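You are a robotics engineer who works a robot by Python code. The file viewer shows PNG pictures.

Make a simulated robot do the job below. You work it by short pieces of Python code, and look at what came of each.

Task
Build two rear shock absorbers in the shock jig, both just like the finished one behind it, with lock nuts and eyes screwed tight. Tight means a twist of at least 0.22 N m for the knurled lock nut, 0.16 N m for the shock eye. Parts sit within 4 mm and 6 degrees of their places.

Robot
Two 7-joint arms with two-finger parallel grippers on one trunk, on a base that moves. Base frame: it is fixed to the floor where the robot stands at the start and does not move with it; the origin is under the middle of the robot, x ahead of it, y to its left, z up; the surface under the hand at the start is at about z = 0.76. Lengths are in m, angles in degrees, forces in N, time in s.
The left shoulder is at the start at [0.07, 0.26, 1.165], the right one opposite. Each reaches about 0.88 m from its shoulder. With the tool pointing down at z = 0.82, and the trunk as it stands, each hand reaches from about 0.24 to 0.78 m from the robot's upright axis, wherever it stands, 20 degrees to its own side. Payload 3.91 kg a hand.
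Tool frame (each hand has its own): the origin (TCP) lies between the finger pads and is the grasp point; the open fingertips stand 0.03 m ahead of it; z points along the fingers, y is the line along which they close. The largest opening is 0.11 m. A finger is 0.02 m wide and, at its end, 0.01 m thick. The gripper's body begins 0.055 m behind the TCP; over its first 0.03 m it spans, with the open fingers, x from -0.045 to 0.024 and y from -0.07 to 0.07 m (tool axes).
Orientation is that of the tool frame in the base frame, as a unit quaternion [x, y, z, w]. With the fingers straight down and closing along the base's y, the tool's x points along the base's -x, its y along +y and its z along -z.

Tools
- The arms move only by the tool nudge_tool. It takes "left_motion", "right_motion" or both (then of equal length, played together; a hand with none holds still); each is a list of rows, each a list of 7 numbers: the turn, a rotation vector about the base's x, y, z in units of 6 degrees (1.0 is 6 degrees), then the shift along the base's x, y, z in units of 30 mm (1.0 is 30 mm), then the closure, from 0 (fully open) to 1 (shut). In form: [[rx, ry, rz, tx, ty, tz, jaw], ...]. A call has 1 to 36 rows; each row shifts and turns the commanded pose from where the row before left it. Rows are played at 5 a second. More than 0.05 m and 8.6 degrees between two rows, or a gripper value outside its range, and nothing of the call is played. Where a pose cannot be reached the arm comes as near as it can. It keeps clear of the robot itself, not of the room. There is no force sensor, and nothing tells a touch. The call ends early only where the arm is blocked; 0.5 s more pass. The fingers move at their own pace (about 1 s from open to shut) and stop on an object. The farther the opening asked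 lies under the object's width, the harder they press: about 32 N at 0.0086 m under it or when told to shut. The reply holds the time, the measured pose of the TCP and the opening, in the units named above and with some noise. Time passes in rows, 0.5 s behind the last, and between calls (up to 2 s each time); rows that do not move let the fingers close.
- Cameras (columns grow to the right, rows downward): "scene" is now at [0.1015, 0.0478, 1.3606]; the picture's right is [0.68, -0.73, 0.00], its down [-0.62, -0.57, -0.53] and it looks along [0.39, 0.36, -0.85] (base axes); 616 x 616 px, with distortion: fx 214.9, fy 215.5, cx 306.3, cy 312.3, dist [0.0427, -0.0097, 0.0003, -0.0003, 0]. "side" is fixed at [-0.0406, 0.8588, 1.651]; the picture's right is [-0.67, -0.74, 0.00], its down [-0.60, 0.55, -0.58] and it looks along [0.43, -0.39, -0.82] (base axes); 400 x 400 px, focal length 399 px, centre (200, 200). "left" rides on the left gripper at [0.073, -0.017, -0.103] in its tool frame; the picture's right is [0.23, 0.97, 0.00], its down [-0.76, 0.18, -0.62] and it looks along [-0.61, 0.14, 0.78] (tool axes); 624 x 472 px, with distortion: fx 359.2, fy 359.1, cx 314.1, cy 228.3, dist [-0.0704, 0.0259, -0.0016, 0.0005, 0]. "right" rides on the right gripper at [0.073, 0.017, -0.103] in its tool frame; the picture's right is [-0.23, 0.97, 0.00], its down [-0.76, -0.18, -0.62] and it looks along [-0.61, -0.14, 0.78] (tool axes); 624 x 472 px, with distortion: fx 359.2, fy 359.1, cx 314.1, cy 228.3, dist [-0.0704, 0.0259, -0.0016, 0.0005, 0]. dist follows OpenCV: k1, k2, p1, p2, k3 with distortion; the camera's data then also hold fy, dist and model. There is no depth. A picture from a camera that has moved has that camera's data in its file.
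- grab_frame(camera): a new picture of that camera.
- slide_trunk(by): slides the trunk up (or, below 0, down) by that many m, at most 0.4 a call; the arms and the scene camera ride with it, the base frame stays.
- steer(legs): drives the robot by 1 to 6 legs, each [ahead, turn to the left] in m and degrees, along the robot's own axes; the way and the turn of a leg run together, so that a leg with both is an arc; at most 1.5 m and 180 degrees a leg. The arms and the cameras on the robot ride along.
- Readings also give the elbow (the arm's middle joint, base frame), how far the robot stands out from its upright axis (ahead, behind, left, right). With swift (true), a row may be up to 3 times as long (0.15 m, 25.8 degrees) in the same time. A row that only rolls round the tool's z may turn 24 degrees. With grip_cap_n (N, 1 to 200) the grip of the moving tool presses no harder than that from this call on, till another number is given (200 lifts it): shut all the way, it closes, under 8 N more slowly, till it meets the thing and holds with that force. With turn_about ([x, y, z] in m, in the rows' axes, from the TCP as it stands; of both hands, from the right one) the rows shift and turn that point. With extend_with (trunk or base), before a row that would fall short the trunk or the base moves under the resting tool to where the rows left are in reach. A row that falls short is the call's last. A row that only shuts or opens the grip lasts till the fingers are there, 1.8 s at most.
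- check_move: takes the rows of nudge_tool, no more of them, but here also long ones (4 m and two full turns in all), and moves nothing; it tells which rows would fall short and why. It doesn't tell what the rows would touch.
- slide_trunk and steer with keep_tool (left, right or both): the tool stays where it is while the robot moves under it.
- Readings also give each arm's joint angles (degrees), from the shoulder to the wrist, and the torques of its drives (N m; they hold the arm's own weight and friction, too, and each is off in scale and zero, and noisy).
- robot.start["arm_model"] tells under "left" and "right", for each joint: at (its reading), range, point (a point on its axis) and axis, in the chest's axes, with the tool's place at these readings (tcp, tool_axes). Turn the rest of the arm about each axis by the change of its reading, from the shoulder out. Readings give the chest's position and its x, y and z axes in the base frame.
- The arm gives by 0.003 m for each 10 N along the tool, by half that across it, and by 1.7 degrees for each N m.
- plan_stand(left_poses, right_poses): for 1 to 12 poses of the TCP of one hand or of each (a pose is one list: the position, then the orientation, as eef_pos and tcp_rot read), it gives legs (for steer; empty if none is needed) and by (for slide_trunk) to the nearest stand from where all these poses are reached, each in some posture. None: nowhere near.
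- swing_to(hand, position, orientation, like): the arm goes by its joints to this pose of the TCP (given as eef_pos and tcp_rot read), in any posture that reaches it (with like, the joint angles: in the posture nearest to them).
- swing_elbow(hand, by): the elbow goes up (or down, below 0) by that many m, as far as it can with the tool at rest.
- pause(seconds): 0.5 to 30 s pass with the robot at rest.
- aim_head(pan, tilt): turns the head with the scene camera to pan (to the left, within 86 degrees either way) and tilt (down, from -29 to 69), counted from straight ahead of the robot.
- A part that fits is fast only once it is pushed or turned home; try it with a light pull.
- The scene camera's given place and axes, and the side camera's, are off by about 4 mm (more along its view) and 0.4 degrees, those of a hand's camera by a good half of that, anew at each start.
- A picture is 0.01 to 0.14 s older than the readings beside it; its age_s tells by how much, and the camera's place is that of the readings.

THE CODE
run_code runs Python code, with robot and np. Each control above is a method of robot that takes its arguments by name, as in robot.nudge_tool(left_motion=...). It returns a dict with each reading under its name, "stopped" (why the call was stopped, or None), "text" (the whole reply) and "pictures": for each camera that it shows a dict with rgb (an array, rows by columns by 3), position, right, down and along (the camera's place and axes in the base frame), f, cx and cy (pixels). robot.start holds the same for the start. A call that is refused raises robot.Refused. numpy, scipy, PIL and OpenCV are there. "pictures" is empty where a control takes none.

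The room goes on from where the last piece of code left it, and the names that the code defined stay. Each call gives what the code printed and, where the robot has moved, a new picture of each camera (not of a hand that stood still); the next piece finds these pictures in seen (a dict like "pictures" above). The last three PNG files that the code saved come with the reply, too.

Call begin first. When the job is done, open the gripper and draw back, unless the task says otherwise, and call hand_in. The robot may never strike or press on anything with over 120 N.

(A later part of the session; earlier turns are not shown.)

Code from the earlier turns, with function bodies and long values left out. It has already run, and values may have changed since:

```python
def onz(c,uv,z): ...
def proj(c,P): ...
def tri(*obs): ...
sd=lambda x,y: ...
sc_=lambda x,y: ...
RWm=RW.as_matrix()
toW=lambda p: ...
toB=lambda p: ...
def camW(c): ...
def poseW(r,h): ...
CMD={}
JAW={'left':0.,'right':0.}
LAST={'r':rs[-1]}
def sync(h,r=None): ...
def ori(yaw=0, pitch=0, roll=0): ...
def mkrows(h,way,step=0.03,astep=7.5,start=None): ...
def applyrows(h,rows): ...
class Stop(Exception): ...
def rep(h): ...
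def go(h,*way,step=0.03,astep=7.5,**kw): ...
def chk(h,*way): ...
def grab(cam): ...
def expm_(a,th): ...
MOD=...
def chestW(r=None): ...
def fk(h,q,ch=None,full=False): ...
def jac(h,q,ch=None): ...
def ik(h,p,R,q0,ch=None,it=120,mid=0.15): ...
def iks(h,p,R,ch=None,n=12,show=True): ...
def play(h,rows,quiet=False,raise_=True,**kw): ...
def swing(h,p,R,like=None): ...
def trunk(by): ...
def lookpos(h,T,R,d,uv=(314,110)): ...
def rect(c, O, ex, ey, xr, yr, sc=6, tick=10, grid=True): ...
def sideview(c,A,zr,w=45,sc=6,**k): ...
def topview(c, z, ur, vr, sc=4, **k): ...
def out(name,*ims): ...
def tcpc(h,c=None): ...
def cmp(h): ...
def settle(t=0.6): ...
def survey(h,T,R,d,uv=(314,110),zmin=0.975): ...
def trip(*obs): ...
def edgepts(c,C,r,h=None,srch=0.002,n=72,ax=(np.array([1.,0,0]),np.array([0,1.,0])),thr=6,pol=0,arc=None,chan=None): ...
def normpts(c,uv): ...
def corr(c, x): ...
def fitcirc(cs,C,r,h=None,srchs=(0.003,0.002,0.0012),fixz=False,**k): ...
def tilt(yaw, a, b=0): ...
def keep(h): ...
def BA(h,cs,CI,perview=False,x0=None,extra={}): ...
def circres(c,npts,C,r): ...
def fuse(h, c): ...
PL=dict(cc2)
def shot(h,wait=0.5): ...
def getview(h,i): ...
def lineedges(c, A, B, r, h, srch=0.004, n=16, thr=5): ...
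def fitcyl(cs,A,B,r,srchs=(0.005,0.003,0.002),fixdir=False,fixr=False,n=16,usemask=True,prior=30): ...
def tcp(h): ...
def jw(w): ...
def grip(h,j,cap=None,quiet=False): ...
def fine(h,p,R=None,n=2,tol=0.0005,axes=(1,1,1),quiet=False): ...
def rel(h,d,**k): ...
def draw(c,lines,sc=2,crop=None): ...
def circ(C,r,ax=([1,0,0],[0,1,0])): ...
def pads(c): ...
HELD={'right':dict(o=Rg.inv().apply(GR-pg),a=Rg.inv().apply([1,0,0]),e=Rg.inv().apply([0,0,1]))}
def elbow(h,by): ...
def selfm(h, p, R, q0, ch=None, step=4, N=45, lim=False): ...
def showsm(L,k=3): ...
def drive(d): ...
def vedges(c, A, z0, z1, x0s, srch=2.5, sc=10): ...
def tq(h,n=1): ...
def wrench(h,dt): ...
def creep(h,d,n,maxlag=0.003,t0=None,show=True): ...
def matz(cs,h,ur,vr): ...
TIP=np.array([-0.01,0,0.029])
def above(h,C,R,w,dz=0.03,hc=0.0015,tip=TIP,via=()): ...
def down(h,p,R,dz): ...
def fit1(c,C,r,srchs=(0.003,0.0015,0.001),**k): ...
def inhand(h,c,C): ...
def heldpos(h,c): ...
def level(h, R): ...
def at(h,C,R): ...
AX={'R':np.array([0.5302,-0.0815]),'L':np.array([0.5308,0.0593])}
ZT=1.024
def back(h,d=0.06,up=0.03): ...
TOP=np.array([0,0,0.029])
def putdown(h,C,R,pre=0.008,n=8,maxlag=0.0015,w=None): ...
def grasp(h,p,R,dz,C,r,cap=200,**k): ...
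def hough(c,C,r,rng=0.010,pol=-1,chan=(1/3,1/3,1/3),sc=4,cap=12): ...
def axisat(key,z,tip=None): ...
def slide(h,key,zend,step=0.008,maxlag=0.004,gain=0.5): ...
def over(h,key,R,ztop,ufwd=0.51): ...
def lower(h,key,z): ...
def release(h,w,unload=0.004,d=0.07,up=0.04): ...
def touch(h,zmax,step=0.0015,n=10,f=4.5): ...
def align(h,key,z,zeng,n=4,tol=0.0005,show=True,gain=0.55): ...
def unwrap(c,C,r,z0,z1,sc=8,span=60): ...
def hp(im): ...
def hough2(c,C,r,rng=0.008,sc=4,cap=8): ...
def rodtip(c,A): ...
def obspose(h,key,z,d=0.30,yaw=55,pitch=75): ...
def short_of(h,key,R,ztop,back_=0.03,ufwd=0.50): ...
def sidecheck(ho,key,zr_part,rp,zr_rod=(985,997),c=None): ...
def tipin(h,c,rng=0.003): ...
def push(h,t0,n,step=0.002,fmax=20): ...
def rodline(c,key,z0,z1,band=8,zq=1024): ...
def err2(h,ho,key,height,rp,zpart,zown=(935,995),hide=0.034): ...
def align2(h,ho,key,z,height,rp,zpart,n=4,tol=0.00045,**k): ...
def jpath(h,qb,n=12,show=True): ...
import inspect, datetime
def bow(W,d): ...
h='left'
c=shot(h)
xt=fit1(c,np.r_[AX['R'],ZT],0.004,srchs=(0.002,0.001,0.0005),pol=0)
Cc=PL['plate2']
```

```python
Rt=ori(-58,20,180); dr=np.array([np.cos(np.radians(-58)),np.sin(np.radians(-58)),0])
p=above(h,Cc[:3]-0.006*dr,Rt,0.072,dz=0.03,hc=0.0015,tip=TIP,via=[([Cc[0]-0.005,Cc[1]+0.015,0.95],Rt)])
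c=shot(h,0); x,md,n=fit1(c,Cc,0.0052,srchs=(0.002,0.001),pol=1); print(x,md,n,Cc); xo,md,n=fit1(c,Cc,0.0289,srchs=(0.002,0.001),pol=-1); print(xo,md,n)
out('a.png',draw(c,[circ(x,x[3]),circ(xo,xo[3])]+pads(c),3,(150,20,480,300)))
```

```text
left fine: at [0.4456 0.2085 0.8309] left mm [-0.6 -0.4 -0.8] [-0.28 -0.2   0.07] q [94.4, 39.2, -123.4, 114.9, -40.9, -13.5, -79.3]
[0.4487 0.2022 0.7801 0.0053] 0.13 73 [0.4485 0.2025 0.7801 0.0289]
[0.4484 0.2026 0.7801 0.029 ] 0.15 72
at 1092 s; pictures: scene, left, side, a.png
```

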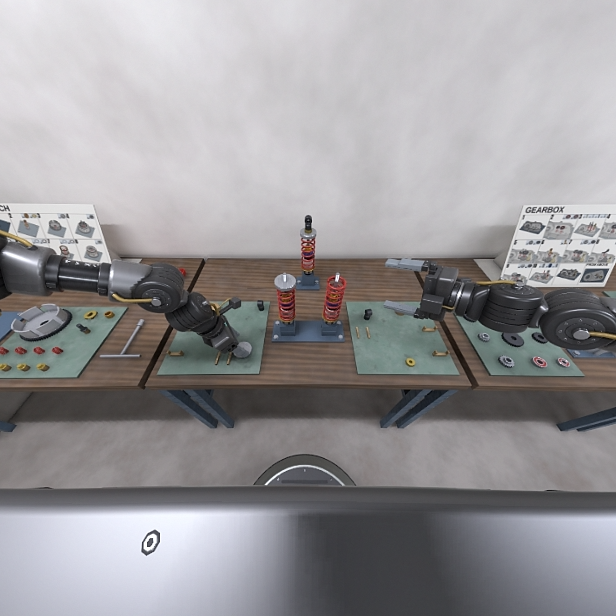

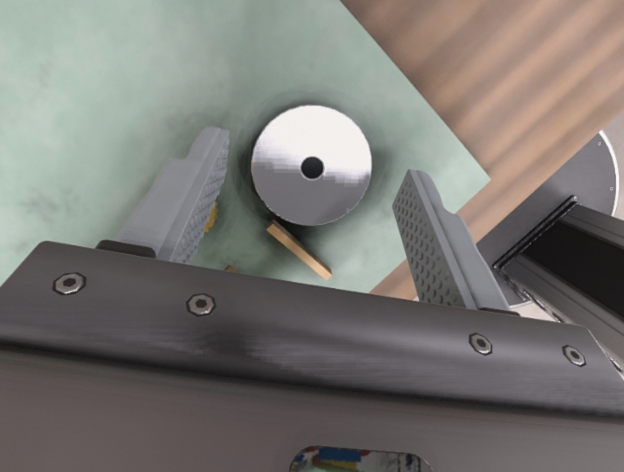

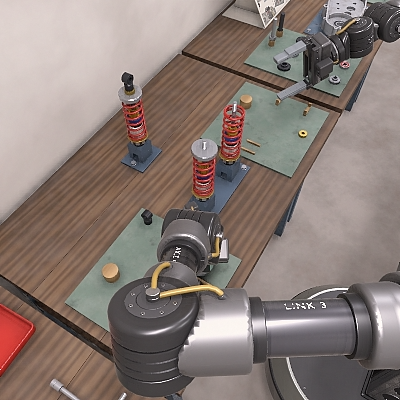

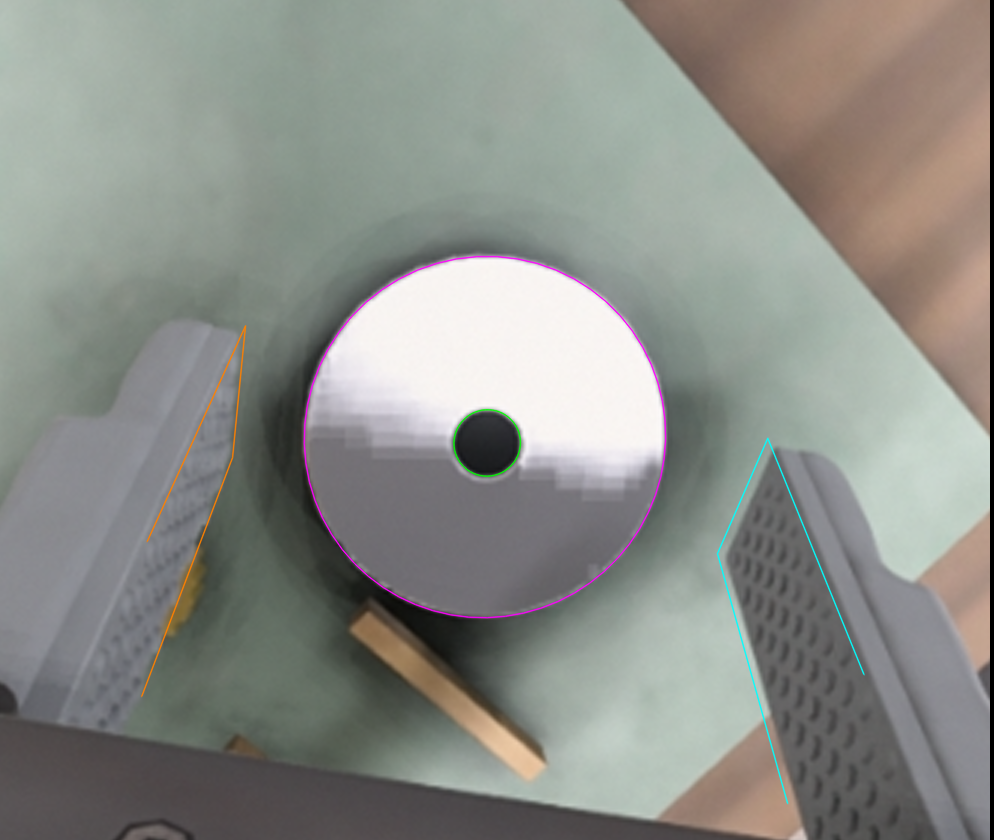

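```python
c=grasp(h,p,Rt,0.03,xo,0.029,cap=20,srchs=(0.0015,0.001))
Rw=level(h,ori(-45,20,180))
zz=at(h,np.r_[AX['R'],1.024+0.012+0.012],Rw); print(zz)
go(h,([0.455,0.205,0.95],),([0.48,0.18,zz[2]+0.03],Rw),([0.51,0.02,zz[2]+0.03],),(zz+[0,0,0.015],),(zz,),step=0.025,quiet=True); fine(h,zz,Rw,n=1)
c=shot(h); C,ax=heldpos(h,c); print(C,ax); cl=shot('right',0)
xo,md,n=fit1(c,C,0.029,srchs=(0.001,0.0006)); xh,md2,n2=fit1(c,C,0.0056,srchs=(0.0008,0.0005)); print(xo,md,n,xh,md2,n2)
out('a.png',draw(c,[circ(C,0.0056),circ(C,0.029),circ(np.r_[AX['R'],ZT],0.004)],4,(220,30,410,260)),sideview(cl,AX['R'],(975,1075),40,8))
```

```text
left fine: at [0.4439 0.2076 0.8004] left mm [ 1.2  0.4 -0.2] [0.28 0.2  0.13] q [88.7, 38.6, -124.0, 111.3, -36.7, -16.2, -83.8]
left width 0.0571
part [0.4467 0.2018 0.7801 0.0289] 0.18 72 {'o': array([-0.0014,  0.0003,  0.0209]), 'a': array([ 0.3471,  0.0008, -0.9378])}
shift after lift mm [ 0.06 -0.01] 0.02885461241269348 0.33 72 0.0571
[ 0.5262 -0.0821  1.0681]
left fine: at [ 0.5255 -0.083   1.067 ] left mm [0.7 0.9 1.1] [ 0.01 -0.23 -0.11] q [116.6, -4.6, -108.5, 82.1, -57.6, 14.8, -41.9]
[ 0.5295 -0.0873  1.047 ] [0.0037 0.0002 1.    ]
[ 0.5299 -0.0875  1.047   0.0289] 0.23 73 [ 0.5297 -0.0875  1.047   0.0052] 0.05 73
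at 1109 s; pictures: scene, left, side, a.png
```

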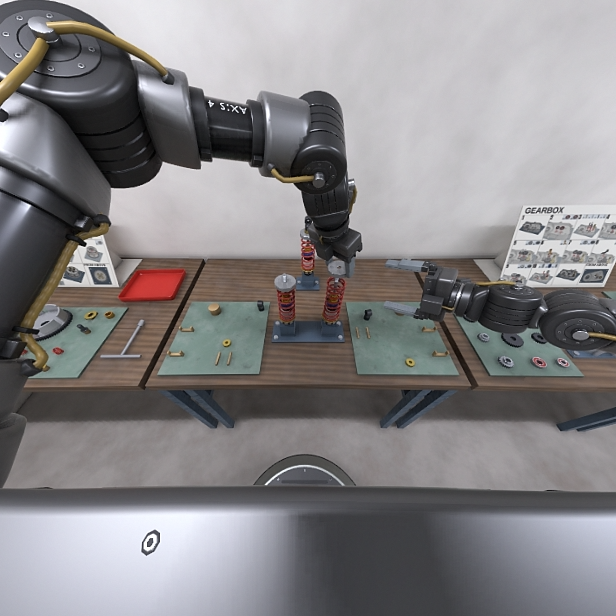

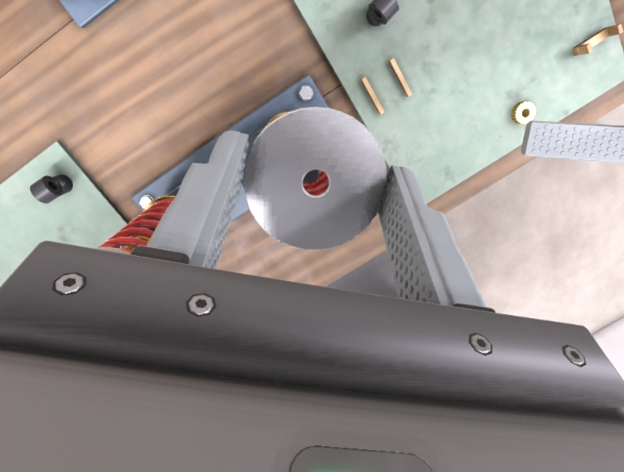

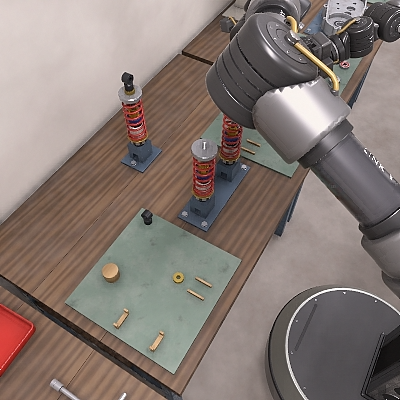

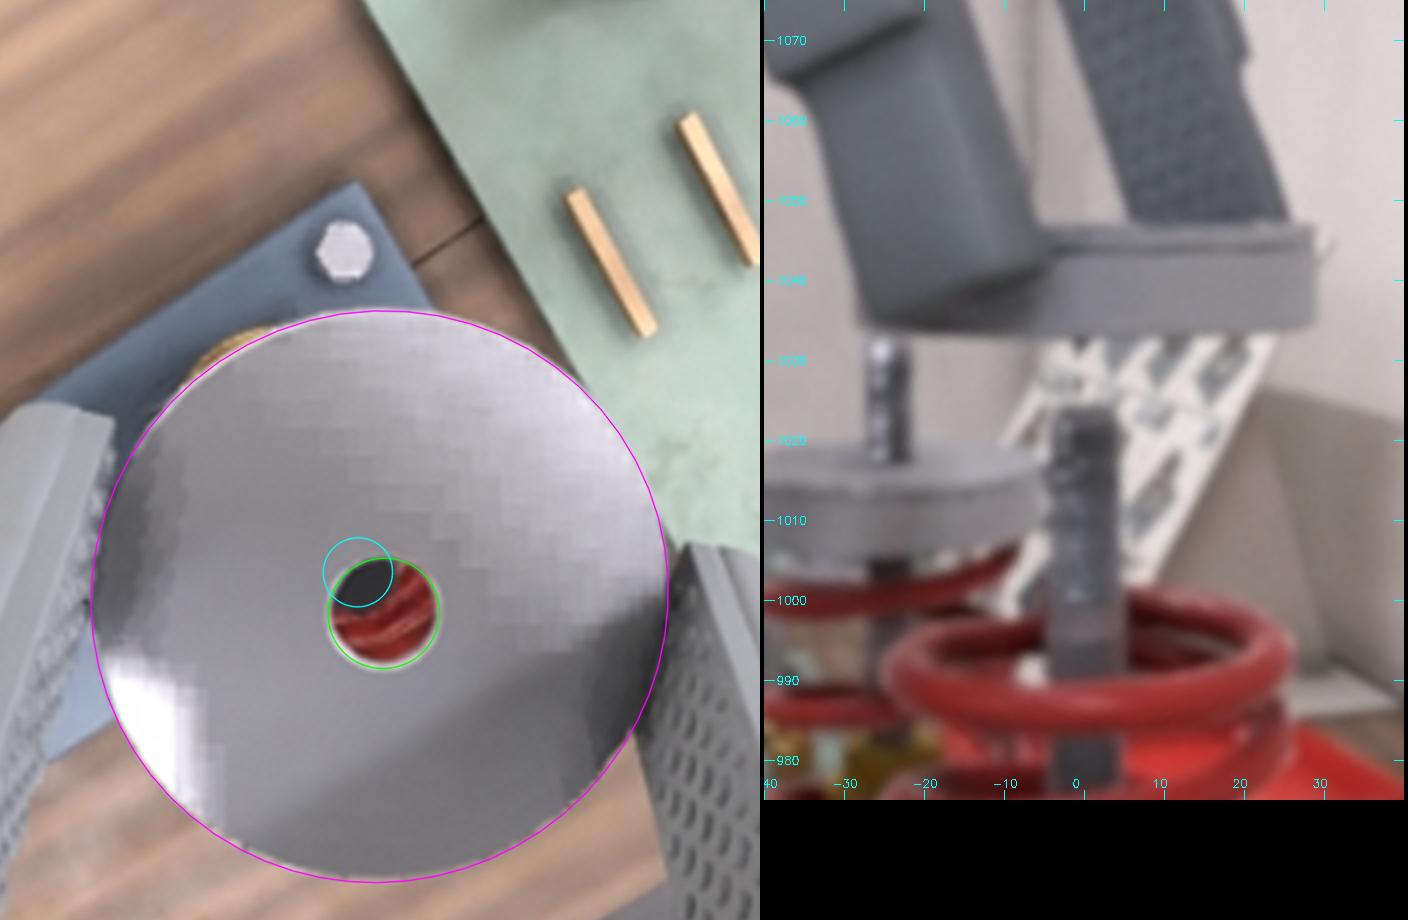

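```python
HELD[h]['o']=inhand(h,c,xh)['o']
rel(h,[0.0004,0.0006,-0.017],step=0.006,quiet=True)
for i in range(3):
    c=shot(h); C,ax=heldpos(h,c); xt=tipin(h,c); print(C,xt)
    e=xt[0][:2]-C[:2]
    if np.abs(e).max()<0.0005 or np.abs(e).max()>0.003: break
    rel(h,np.r_[e*0.6,-0.0003],quiet=True)
c=shot(h,0); C,ax=heldpos(h,c)
out('a.png',draw(c,[circ(C,0.0052),circ(xt[0],xt[0][3])],12,(290,155,345,210)))
```

```text
[ 0.5303 -0.0881  1.0298] (array([ 0.5296, -0.0875,  1.024 ,  0.004 ]), 0.25, 37, array([-0.71,  0.67]))
[ 0.5284 -0.0874  1.0291] (array([ 0.5262, -0.0861,  1.024 ,  0.005 ]), 0.15, 30, array([-2.19,  1.28]))
[ 0.5276 -0.0868  1.0303] (array([ 0.5259, -0.0865,  1.024 ,  0.004 ]), 0.21, 34, array([-1.69,  0.3 ]))
at 1113 s; pictures: scene, left, side, a.png
```

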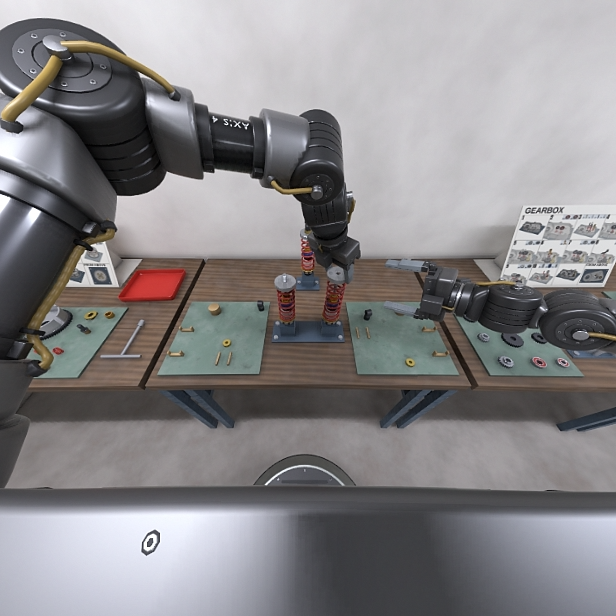

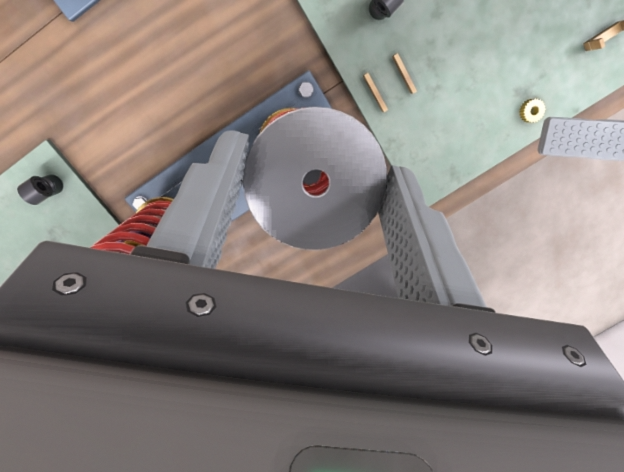

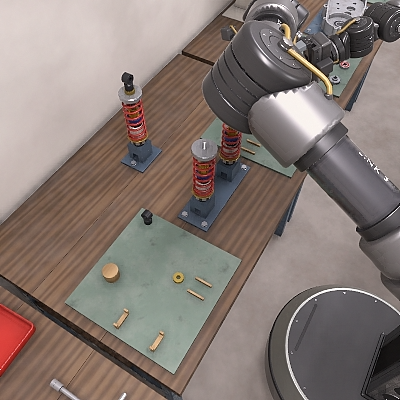

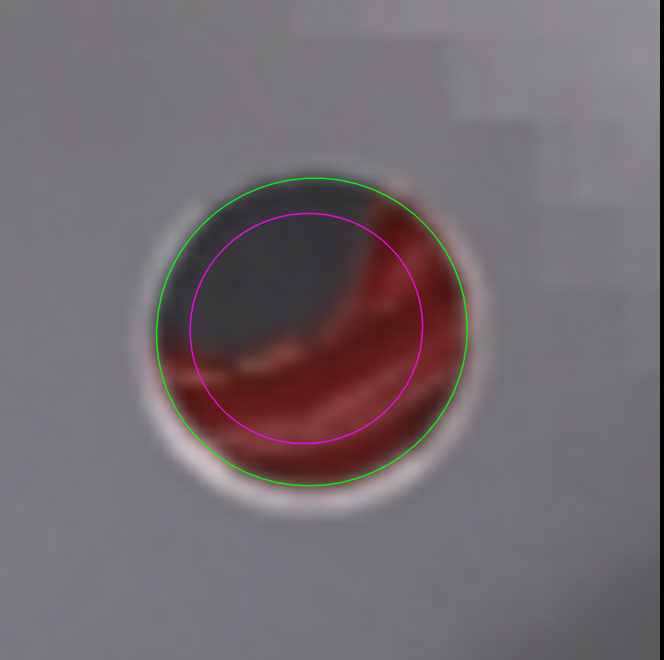

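```python
print(C,onz(c,(290+255/12-0.46,155+240/12-0.46),ZT))
for i in range(3):
    c=shot(h); C,ax=heldpos(h,c); e=AX['R']-C[:2]; print(C,e)
    if np.abs(e).max()<0.0005: break
    rel(h,np.r_[e*0.7,-0.0003],quiet=True)
c=shot(h); C,ax=heldpos(h,c); cl=shot('right',0); print(C)
print(vedges(cl,AX['R'],1003,1014,(-4.8,4.8),3)[:2],vedges(cl,AX['R'],C[2]*1e3-10,C[2]*1e3-3,(29,),2.5)[:2])
out('a.png',draw(c,[circ(C,0.0052),circ(np.r_[AX['R'],ZT],0.0042)],12,(290,155,345,210)),sideview(cl,AX['R'],(975,1075),40,7))
```

```text
[ 0.5269 -0.0868  1.0297] [ 0.5295 -0.0867  1.024 ]
[ 0.5269 -0.0869  1.0296] [0.0033 0.0004]
[ 0.5286 -0.0855  1.0284] [ 0.0016 -0.001 ]
[ 0.5297 -0.0868  1.0292] [0.0005 0.0003]
[ 0.5297 -0.0868  1.0292]
(array([-4.6,  4.2]), -0.2) (array([29.]), 29.0)
at 1116 s; pictures: scene, side, a.png
```

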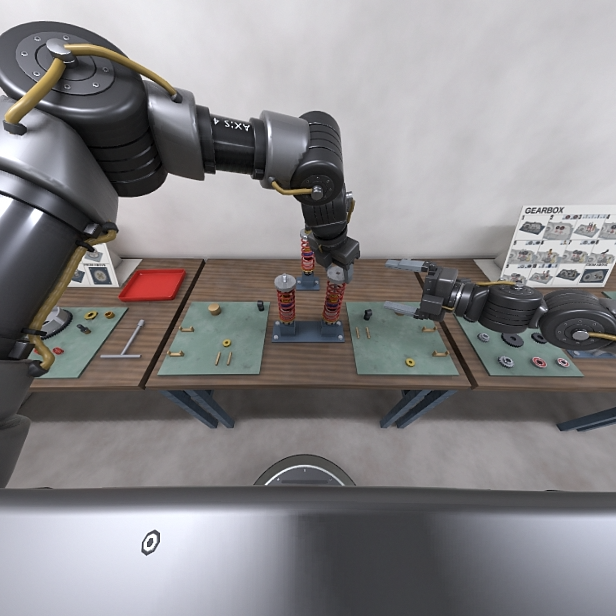

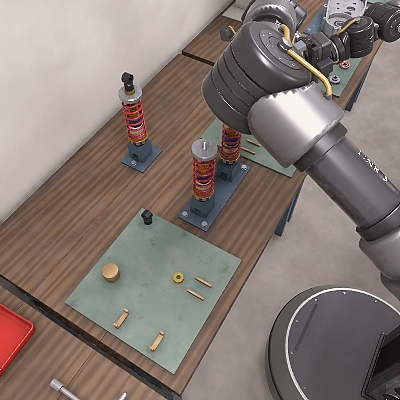

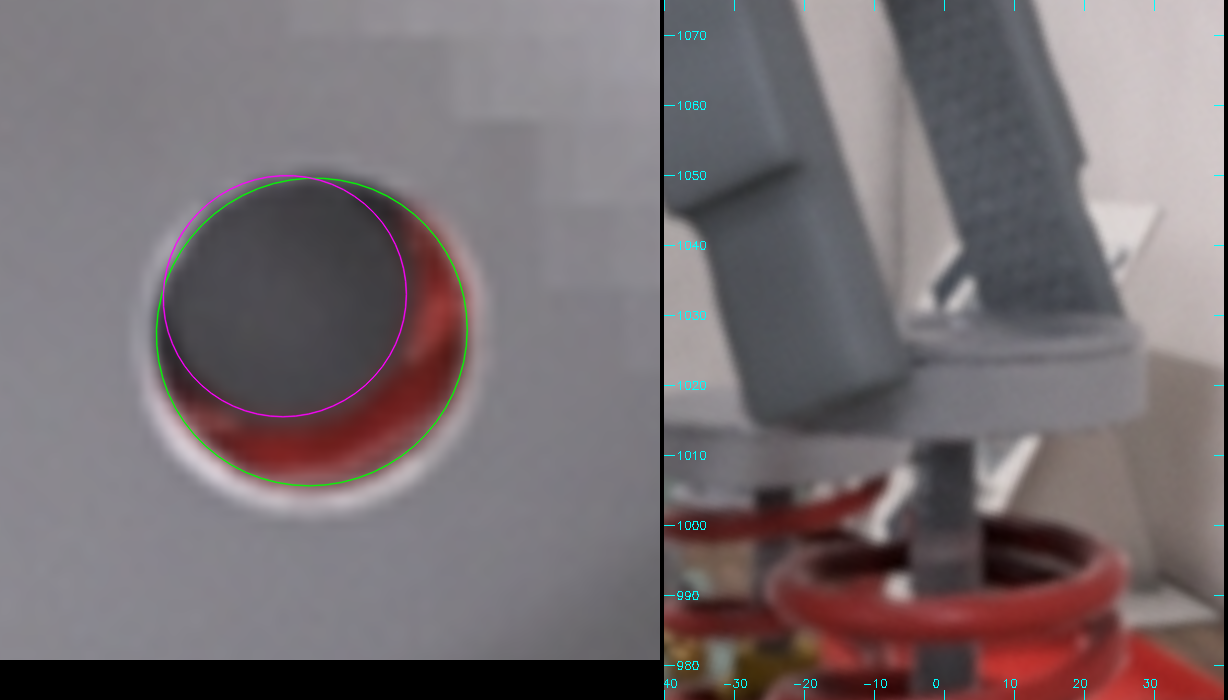

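```python
t0=tq(h,2)
push(h,t0,7,step=0.0015,fmax=5)
c=shot(h); C,ax=heldpos(h,c); print(C)
if C[2]<1.022:
    rel(h,[0,0,-0.008],step=0.003,quiet=True); push(h,t0,12,step=0.0015,fmax=5)
c=shot(h); C,ax=heldpos(h,c); cl=shot('right',0); print(C,ax)
out('a.png',draw(c,[circ(C,0.0056),circ(C,0.029)],4,(220,60,410,280)),sideview(cl,AX['R'],(960,1060),40,8))
```

```text
part [ 0.5298 -0.0871  1.0277] lag -0.7 F [-0.7  1.1  0.8] 0.0571
part [ 0.5303 -0.0873  1.0245] lag 1.1 F [ 0.6 -0.9  1.8] 0.0571
part [ 0.5293 -0.0863  1.0235] lag 0.5 F [-1.4  2.1  0.4] 0.0571
part [ 0.5317 -0.0871  1.0224] lag 0.2 F [-0.6  0.4  2.7] 0.0571
part [ 0.5313 -0.0872  1.0209] lag 0.2 F [-1.8  1.9  0.9] 0.0571
part [ 0.5325 -0.087   1.0195] lag 0.1 F [ 1.1 -2.2  0.8] 0.0571
part [ 0.5309 -0.0866  1.0172] lag 0.9 F [-0.9  1.5 -0.1] 0.0571
[ 0.5309 -0.0866  1.0172]
part [ 0.5307 -0.0864  1.0083] lag 0.3 F [ 0.7 -0.3  1. ] 0.0571
part [ 0.5293 -0.0863  1.007 ] lag 0.0 F [0.7 1.6 0.2] 0.0571
part [ 0.5295 -0.0858  1.0066] lag -1.1 F [ 1.9 -2.5  0.8] 0.0571
part [ 0.5312 -0.0853  1.0046] lag -0.5 F [ 0.9 -1.7  0.8] 0.0571
part [ 0.5309 -0.0862  1.0024] lag 0.1 F [-0.3  2.1  0.6] 0.0571
part [ 0.5304 -0.0863  1.0001] lag 1.0 F [ 0.   1.9 -0.3] 0.0571
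part [ 0.5309 -0.0857  1.0007] lag -1.1 F [ 1.5 -0.1  4.4] 0.0571
part [ 0.5299 -0.0859  1.    ] lag -1.9 F [ 4.2 -2.8  7.6] 0.0571
[ 0.5299 -0.0859  1.    ] [-0.0036  0.0002  1.    ]
at 1126 s; pictures: scene, left, side, a.png
```

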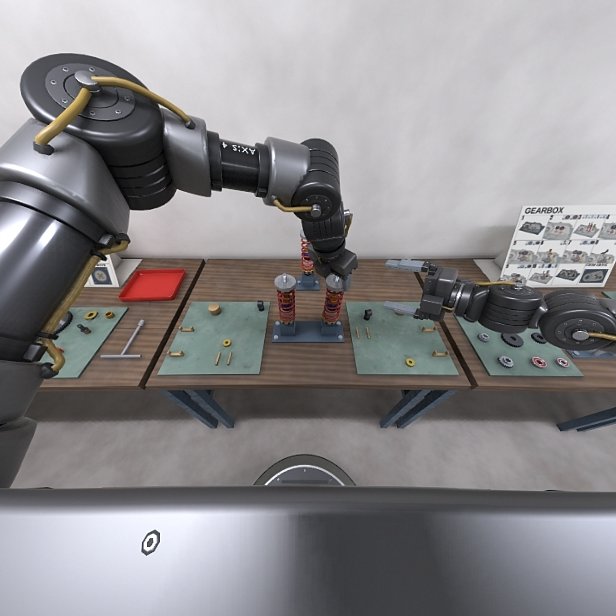

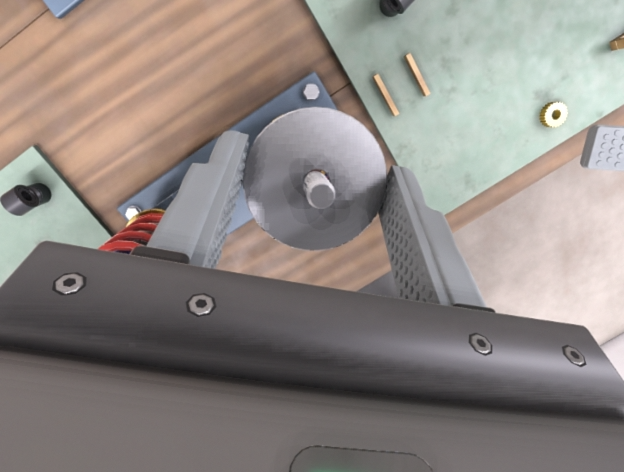

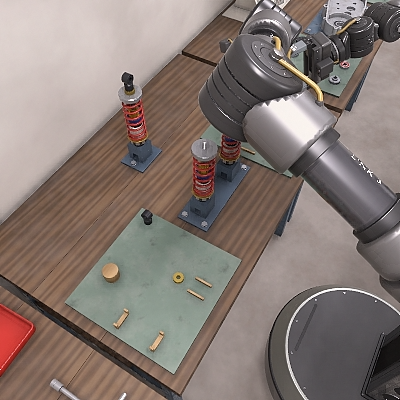

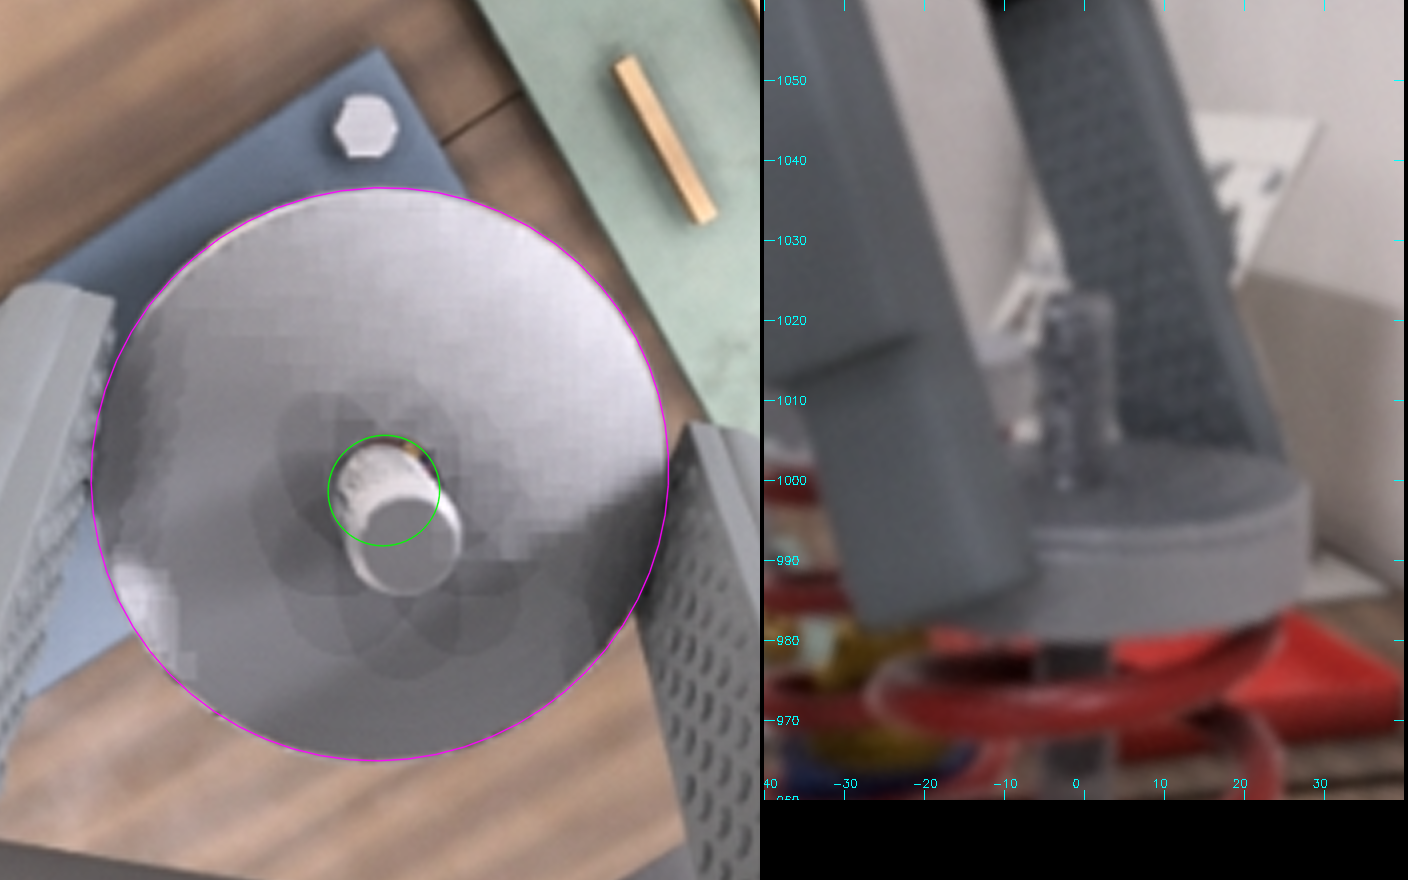

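```python
rel(h,[0,0,0.003],quiet=True); grip(h,jw(0.075)); rel(h,[0,0,0.02],step=0.007,quiet=True); rel(h,[0,0,0.055],step=0.015,quiet=True)
c=shot(h); co=shot('right',0); a=sideview(co,AX['R'],(960,1060),40,6)
Rt=ori(170); Cc=PL['nutL']
go(h,([0.51,0.02,1.10],),([0.48,0.19,1.08],),([0.478,0.25,0.95],Rt),step=0.025,quiet=True)
p=above(h,Cc,Rt,0.040,dz=0.02,hc=0.002,tip=TOP)
po,Ro=obspose('right','L',1.0); go('right',(po+[-0.004,-0.008,0.002],Ro,0.0),step=0.02)
c=shot(h); x,md,n=fit1(c,Cc,0.0049,srchs=(0.002,0.001),pol=1); print(x,md,n,Cc)
out('a.png',a,draw(c,[circ(x,x[3]),circ(x,0.0125)]+pads(c),5,(240,80,400,230)))
print(MOD[h]['rng'])
```

```text
left width 0.0752
left fine: at [0.478  0.2606 0.8179] left mm [-0.7  0.5  1.1] [0.32 0.13 0.04] q [95.8, 30.3, -124.8, 98.8, -57.5, 0.4, -32.6]
right p [ 0.4505 -0.1046  1.043 ] err mm [0.3 2.7 1.3] rot err [-0.  -0.3  0.1] w 0.1096 q [82.2, 54.8, -103.3, 133.7, 2.7, -25.0, -12.1]
[0.4768 0.2613 0.7771 0.0052] 0.05 73 [0.4773 0.2612 0.7771 0.005 ]
[[ -66.  170.]
 [ -23.  147.]
 [-147.  147.]
 [   2.  144.]
 [ -84.   84.]
 [-115.  115.]
 [-172.  172.]]
at 1141 s; pictures: scene, right, left, side, a.png
```

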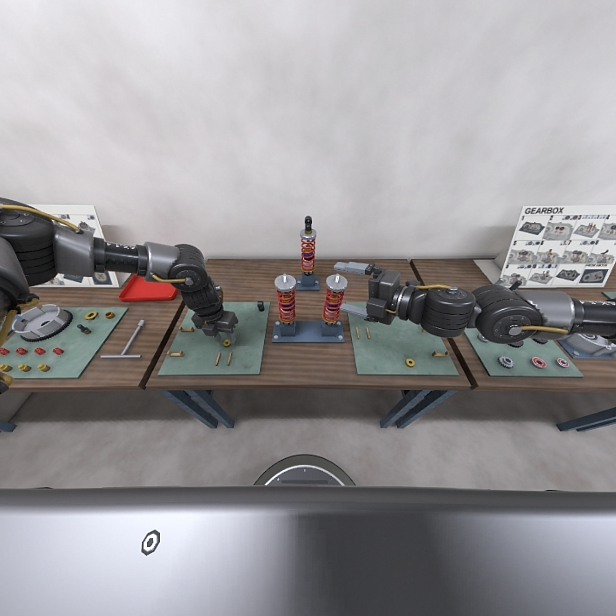

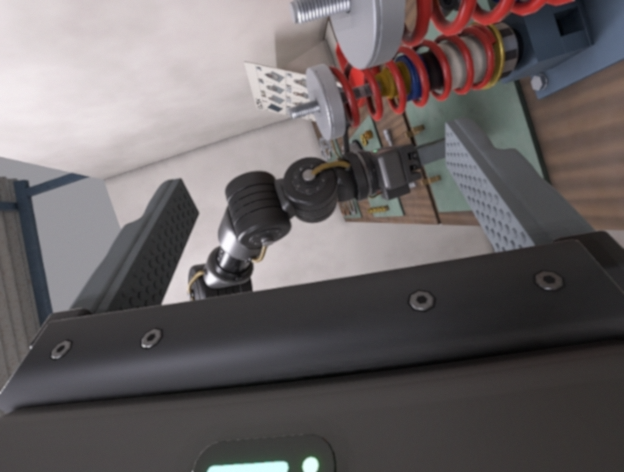

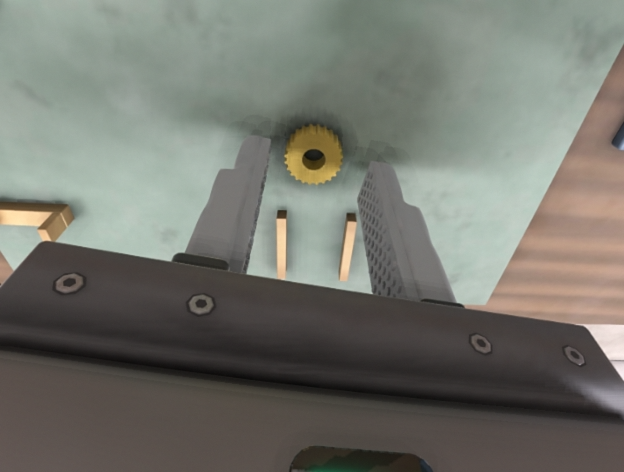

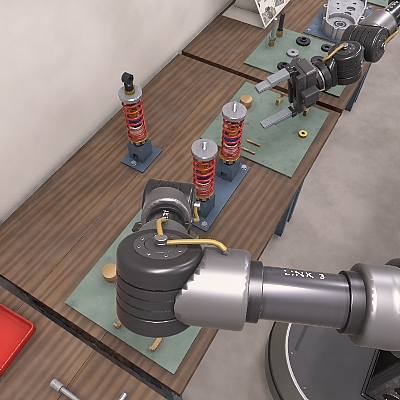

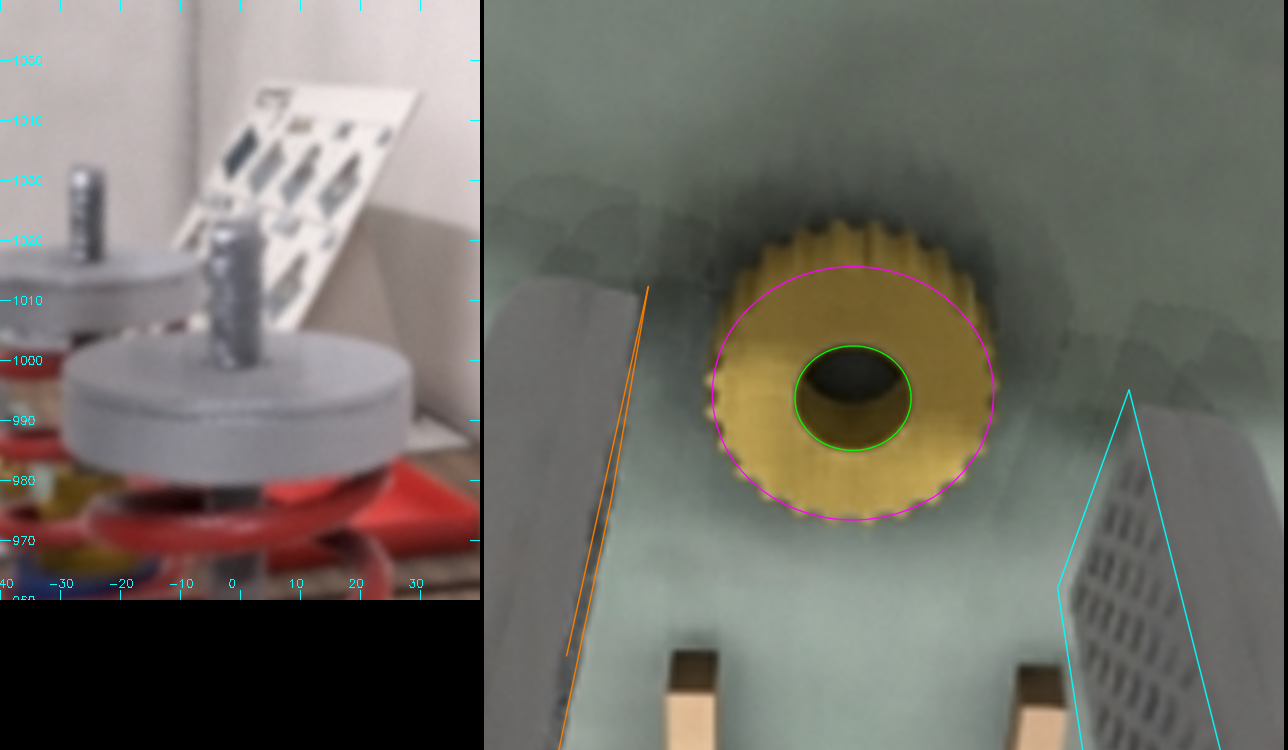

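```python
c1=c; p=p+np.r_[x[:2]-Cc[:2],0]+[0,0,0.0008]
down(h,p,Rt,0.02)
c2=shot(h,0); xx,md,n=fitcirc([c1,c2],x[:3],0.0052,None,(0.001,0.0006),pol=1); print('two views',xx,md,n)
for i in range(3):
    c2=shot(h); x,md,n=fit1(c2,np.r_[x[:2],0.7775],0.0052,srchs=(0.002,0.001),pol=1); o=inhand(h,c2,x)['o']; print(x,o)
    if np.abs(o[:2]).max()<0.0005: break
    rel(h,CMD[h][1].apply([o[0]*0.6,o[1]*0.6,0]),quiet=True)
grip(h,1.0,cap=25); c=shot(h); x,md,n=fit1(c,x,0.0052,srchs=(0.0015,0.001),pol=1); HELD[h]=inhand(h,c,x); print(x,HELD[h])
rel(h,[0,0,0.015],step=0.005,quiet=True); rel(h,[0,0,0.03],step=0.012,quiet=True)
c=shot(h); C2,ax=heldpos(h,c); x2,md,n=fit1(c,C2,0.0052,srchs=(0.001,0.0006)); print('shift',np.round((x2[:2]-C2[:2])*1e3,2),x2[3],md,n,c['w'])
out('a.png',draw(c,[circ(C2,0.0052),circ(C2,0.0125)]+pads(c),5,(240,100,400,250)))
```

```text
left fine: at [0.4766 0.2613 0.8005] left mm [ 0.2 -0.  -0.7] [ 0.32  0.17 -0.12] q [91.7, 30.4, -123.4, 96.3, -57.3, -1.8, -34.6]
two views [0.4841 0.2617 0.7911 0.0046] 0.09139125129505131 145
[0.4762 0.261  0.7775 0.0052] [-0.0006  0.0003  0.0231]
[0.4767 0.2613 0.7775 0.0051] [0.001  0.     0.0218]
[0.477  0.2609 0.7775 0.0052] [-0.0006  0.0003  0.0234]
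left width 0.025
[0.4772 0.2609 0.7775 0.0051] {'o': array([-0.0007,  0.0003,  0.0231]), 'a': array([ 0.0008,  0.0042, -1.    ])}
shift [0.22 0.14] 0.005025620121570669 0.26 73 0.025
at 1153 s; pictures: scene, left, side, a.png
```

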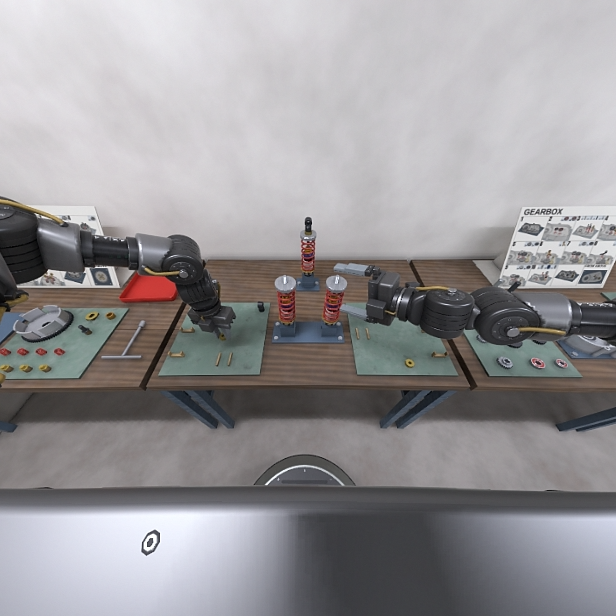

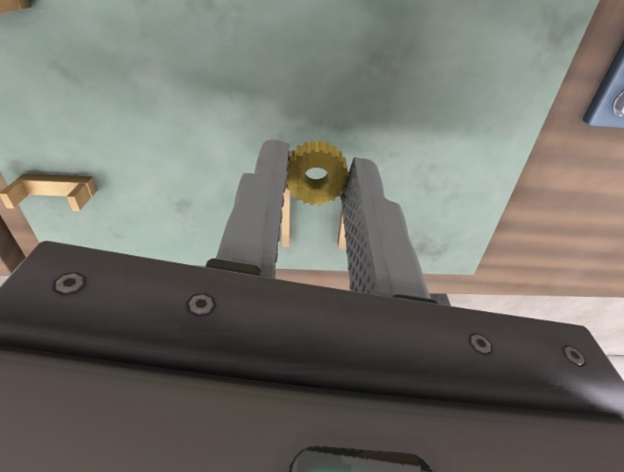

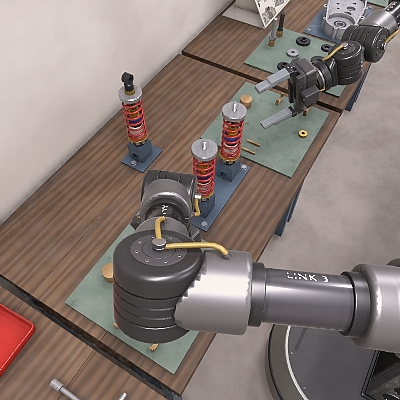

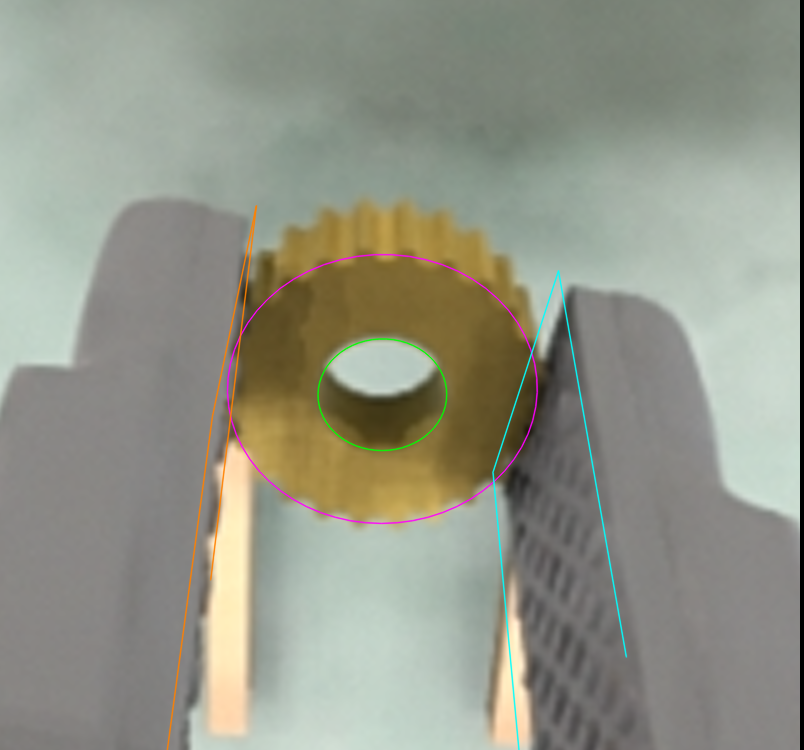

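```python
def rollrows(h,deg,step=22,dz=0.0):
    # deg>0: counter-clockwise seen from above (tool pointing down)
    n=max(1,int(np.ceil(abs(deg)/step-1e-9))); az=-CMD[h][1].apply([0,0,1])
    return [list(RWm@az*deg/n/6)+[0,0,dz/n/0.03]+[JAW[h]] for i in range(n)]
def roll(h,deg,step=22,dz=0.0,**kw): return play(h,rollrows(h,deg,step,dz),quiet=True,**kw)
def Q(h): return np.array(LAST['r'][h+'_joint angles'])
Rw=ori(165.5); zz=np.r_[AX['L'],1.024+0.008+0.0095+0.0231]
rel(h,[0.0,-0.01,0.08],quiet=True)
go(h,([0.50,0.20,zz[2]+0.015],Rw),(zz+[0,0.04,0.015],),(zz+[0,0,0.008],),(zz,),step=0.025,quiet=True); fine(h,zz,Rw,n=2)
c=shot(h); co=shot('right',0); C,ax=heldpos(h,c); print(C,ax,Q(h)); a=sideview(co,AX['L'],(990,1060),25,10); a0=draw(c,[circ(C,0.0052),circ(np.r_[AX['L'],ZT],0.004)],4,(260,90,380,220))
r=robot.check_move(left_motion=[[float(v) for v in w] for w in rollrows(h,180)]); print(r['text'])
roll(h,180); c=shot(h); co=shot('right',0); C,ax=heldpos(h,c); print(C,ax,Q(h)); b=sideview(co,AX['L'],(990,1060),25,10)
out('a.png',a,b,np.vstack([a0,draw(c,[circ(C,0.0052),circ(np.r_[AX['L'],ZT],0.004)],4,(260,90,380,220))]))
```

```text
left fine: at [0.5297 0.053  1.0646] left mm [0.5 0.8 0. ] [0.17 0.19 0.17] q [119.7, 1.0, -117.2, 78.3, -69.8, 34.2, -28.0]
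[0.5291 0.0529 1.0415] [-0.0036 -0.0014  1.    ] [ 119.7    1.  -117.2   78.3  -69.8   34.2  -28. ]
every row is in reach
[0.5301 0.0527 1.0408] [0.0103 0.0034 0.9999] [ 118.2    0.8 -115.1   76.5  -73.1   33.6  150.2]
at 1163 s; pictures: scene, left, side, a.png
```

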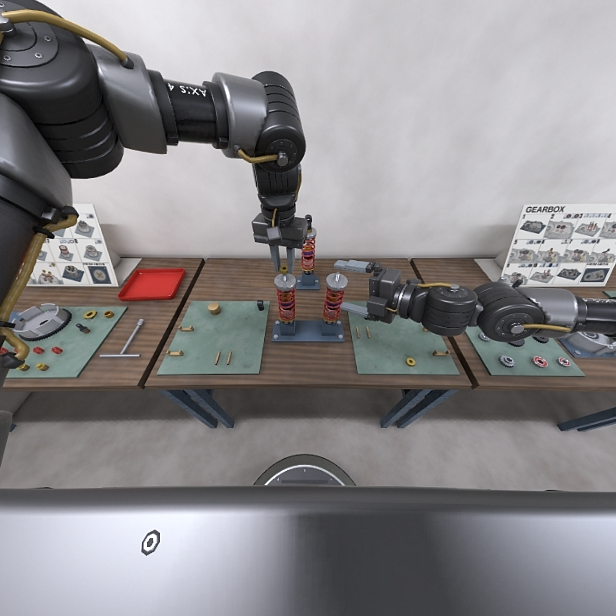

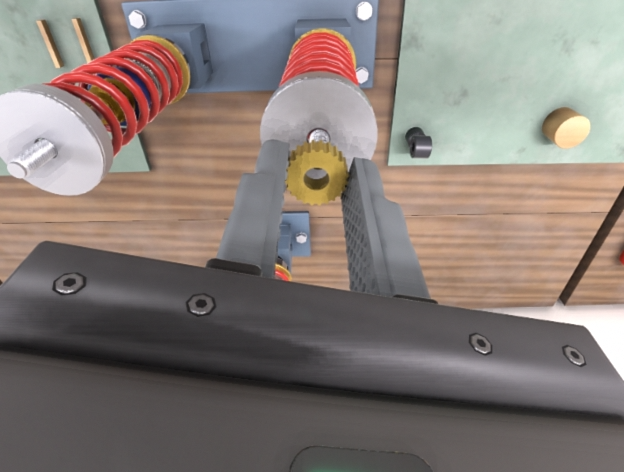

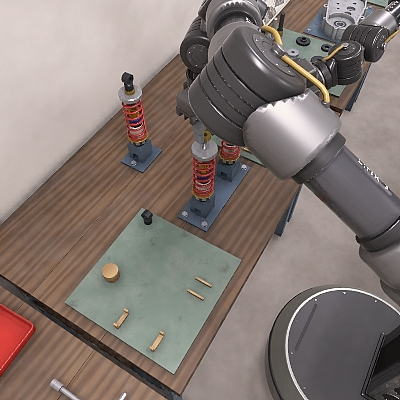

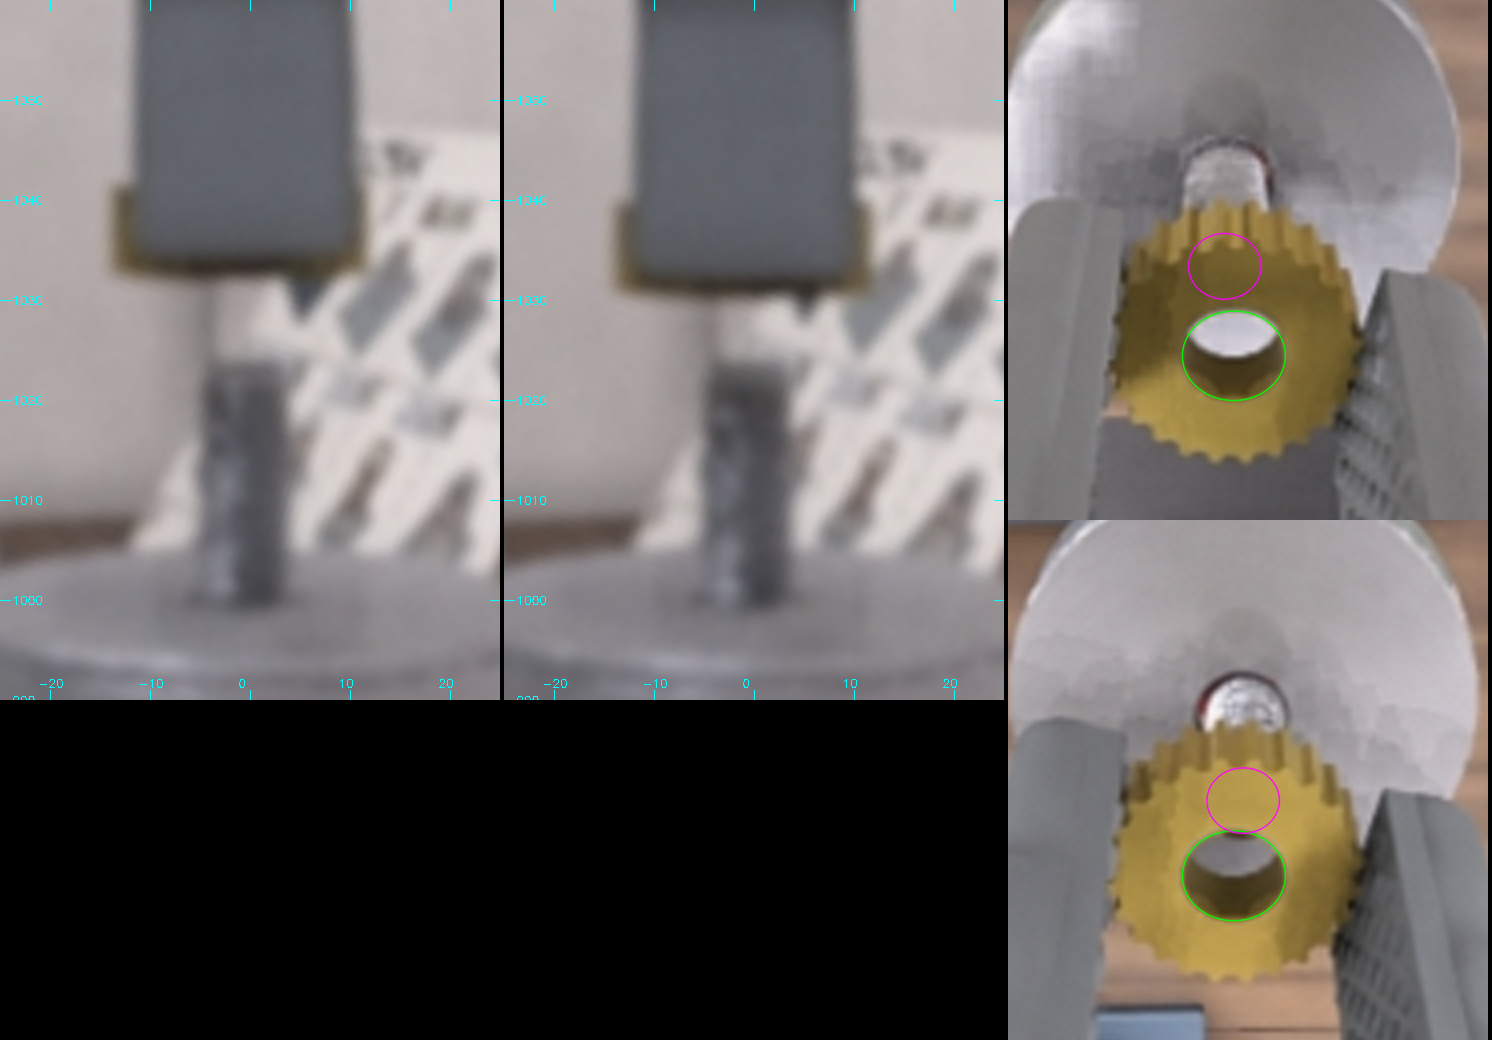

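```python
def nuterr(h,ho,key,height=0.009,rp=12.6,zp=(2.5,7),show=True):
    c=shot(h); co=shot(ho,0); C,ax=heldpos(h,c); B=C-ax*height
    e1,m1,x1=vedges(c,AX[key],998,1004,(-4.8,4.8),2.2); d1=m1-float((B[:2]-AX[key])@x1[:2])*1e3
    er,mr,x2=vedges(co,AX[key],1008,1020,(-4.4,4.4),3); mb=float((B[:2]-AX[key])@x2[:2])*1e3
    ep,mp,_=vedges(co,AX[key],B[2]*1e3+zp[0],B[2]*1e3+zp[1],(mb-rp-0.5,mb+rp+0.5),1.5); d2=mr-mp
    d=np.linalg.solve(np.array([x1[:2],x2[:2]]),[d1,d2])
    print('bottom',B,'own',e1,round(d1,2),'obs',er,ep,round(d2,2),'-> e mm',np.round(d,2))
    if show: out('a.png',sideview(c,AX[key],(985,1055),25,10),sideview(co,AX[key],(985,1055),25,10))
    return d*1e-3,B,c,co
Rw=ori(345.5); zz=np.r_[AX['L']+[0.0003,0],1.024+0.003+0.009+0.0231]
fine(h,zz,Rw,n=2)
d,B,c,co=nuterr(h,'right','L')
```

```text
left fine: at [0.5308 0.0533 1.0587] left mm [-0.3  0.5  0.4] [-0.06 -0.15  0.14] q [117.7, 1.1, -115.0, 77.0, -72.7, 32.4, 150.6]
bottom [0.5315 0.0535 1.0266] own [-5.4  4.1] -0.89 obs [-5.1  3.9] [-12.2  13.5] -1.25 -> e mm [-1.04  0.9 ]
at 1166 s; pictures: scene, left, side, a.png
```

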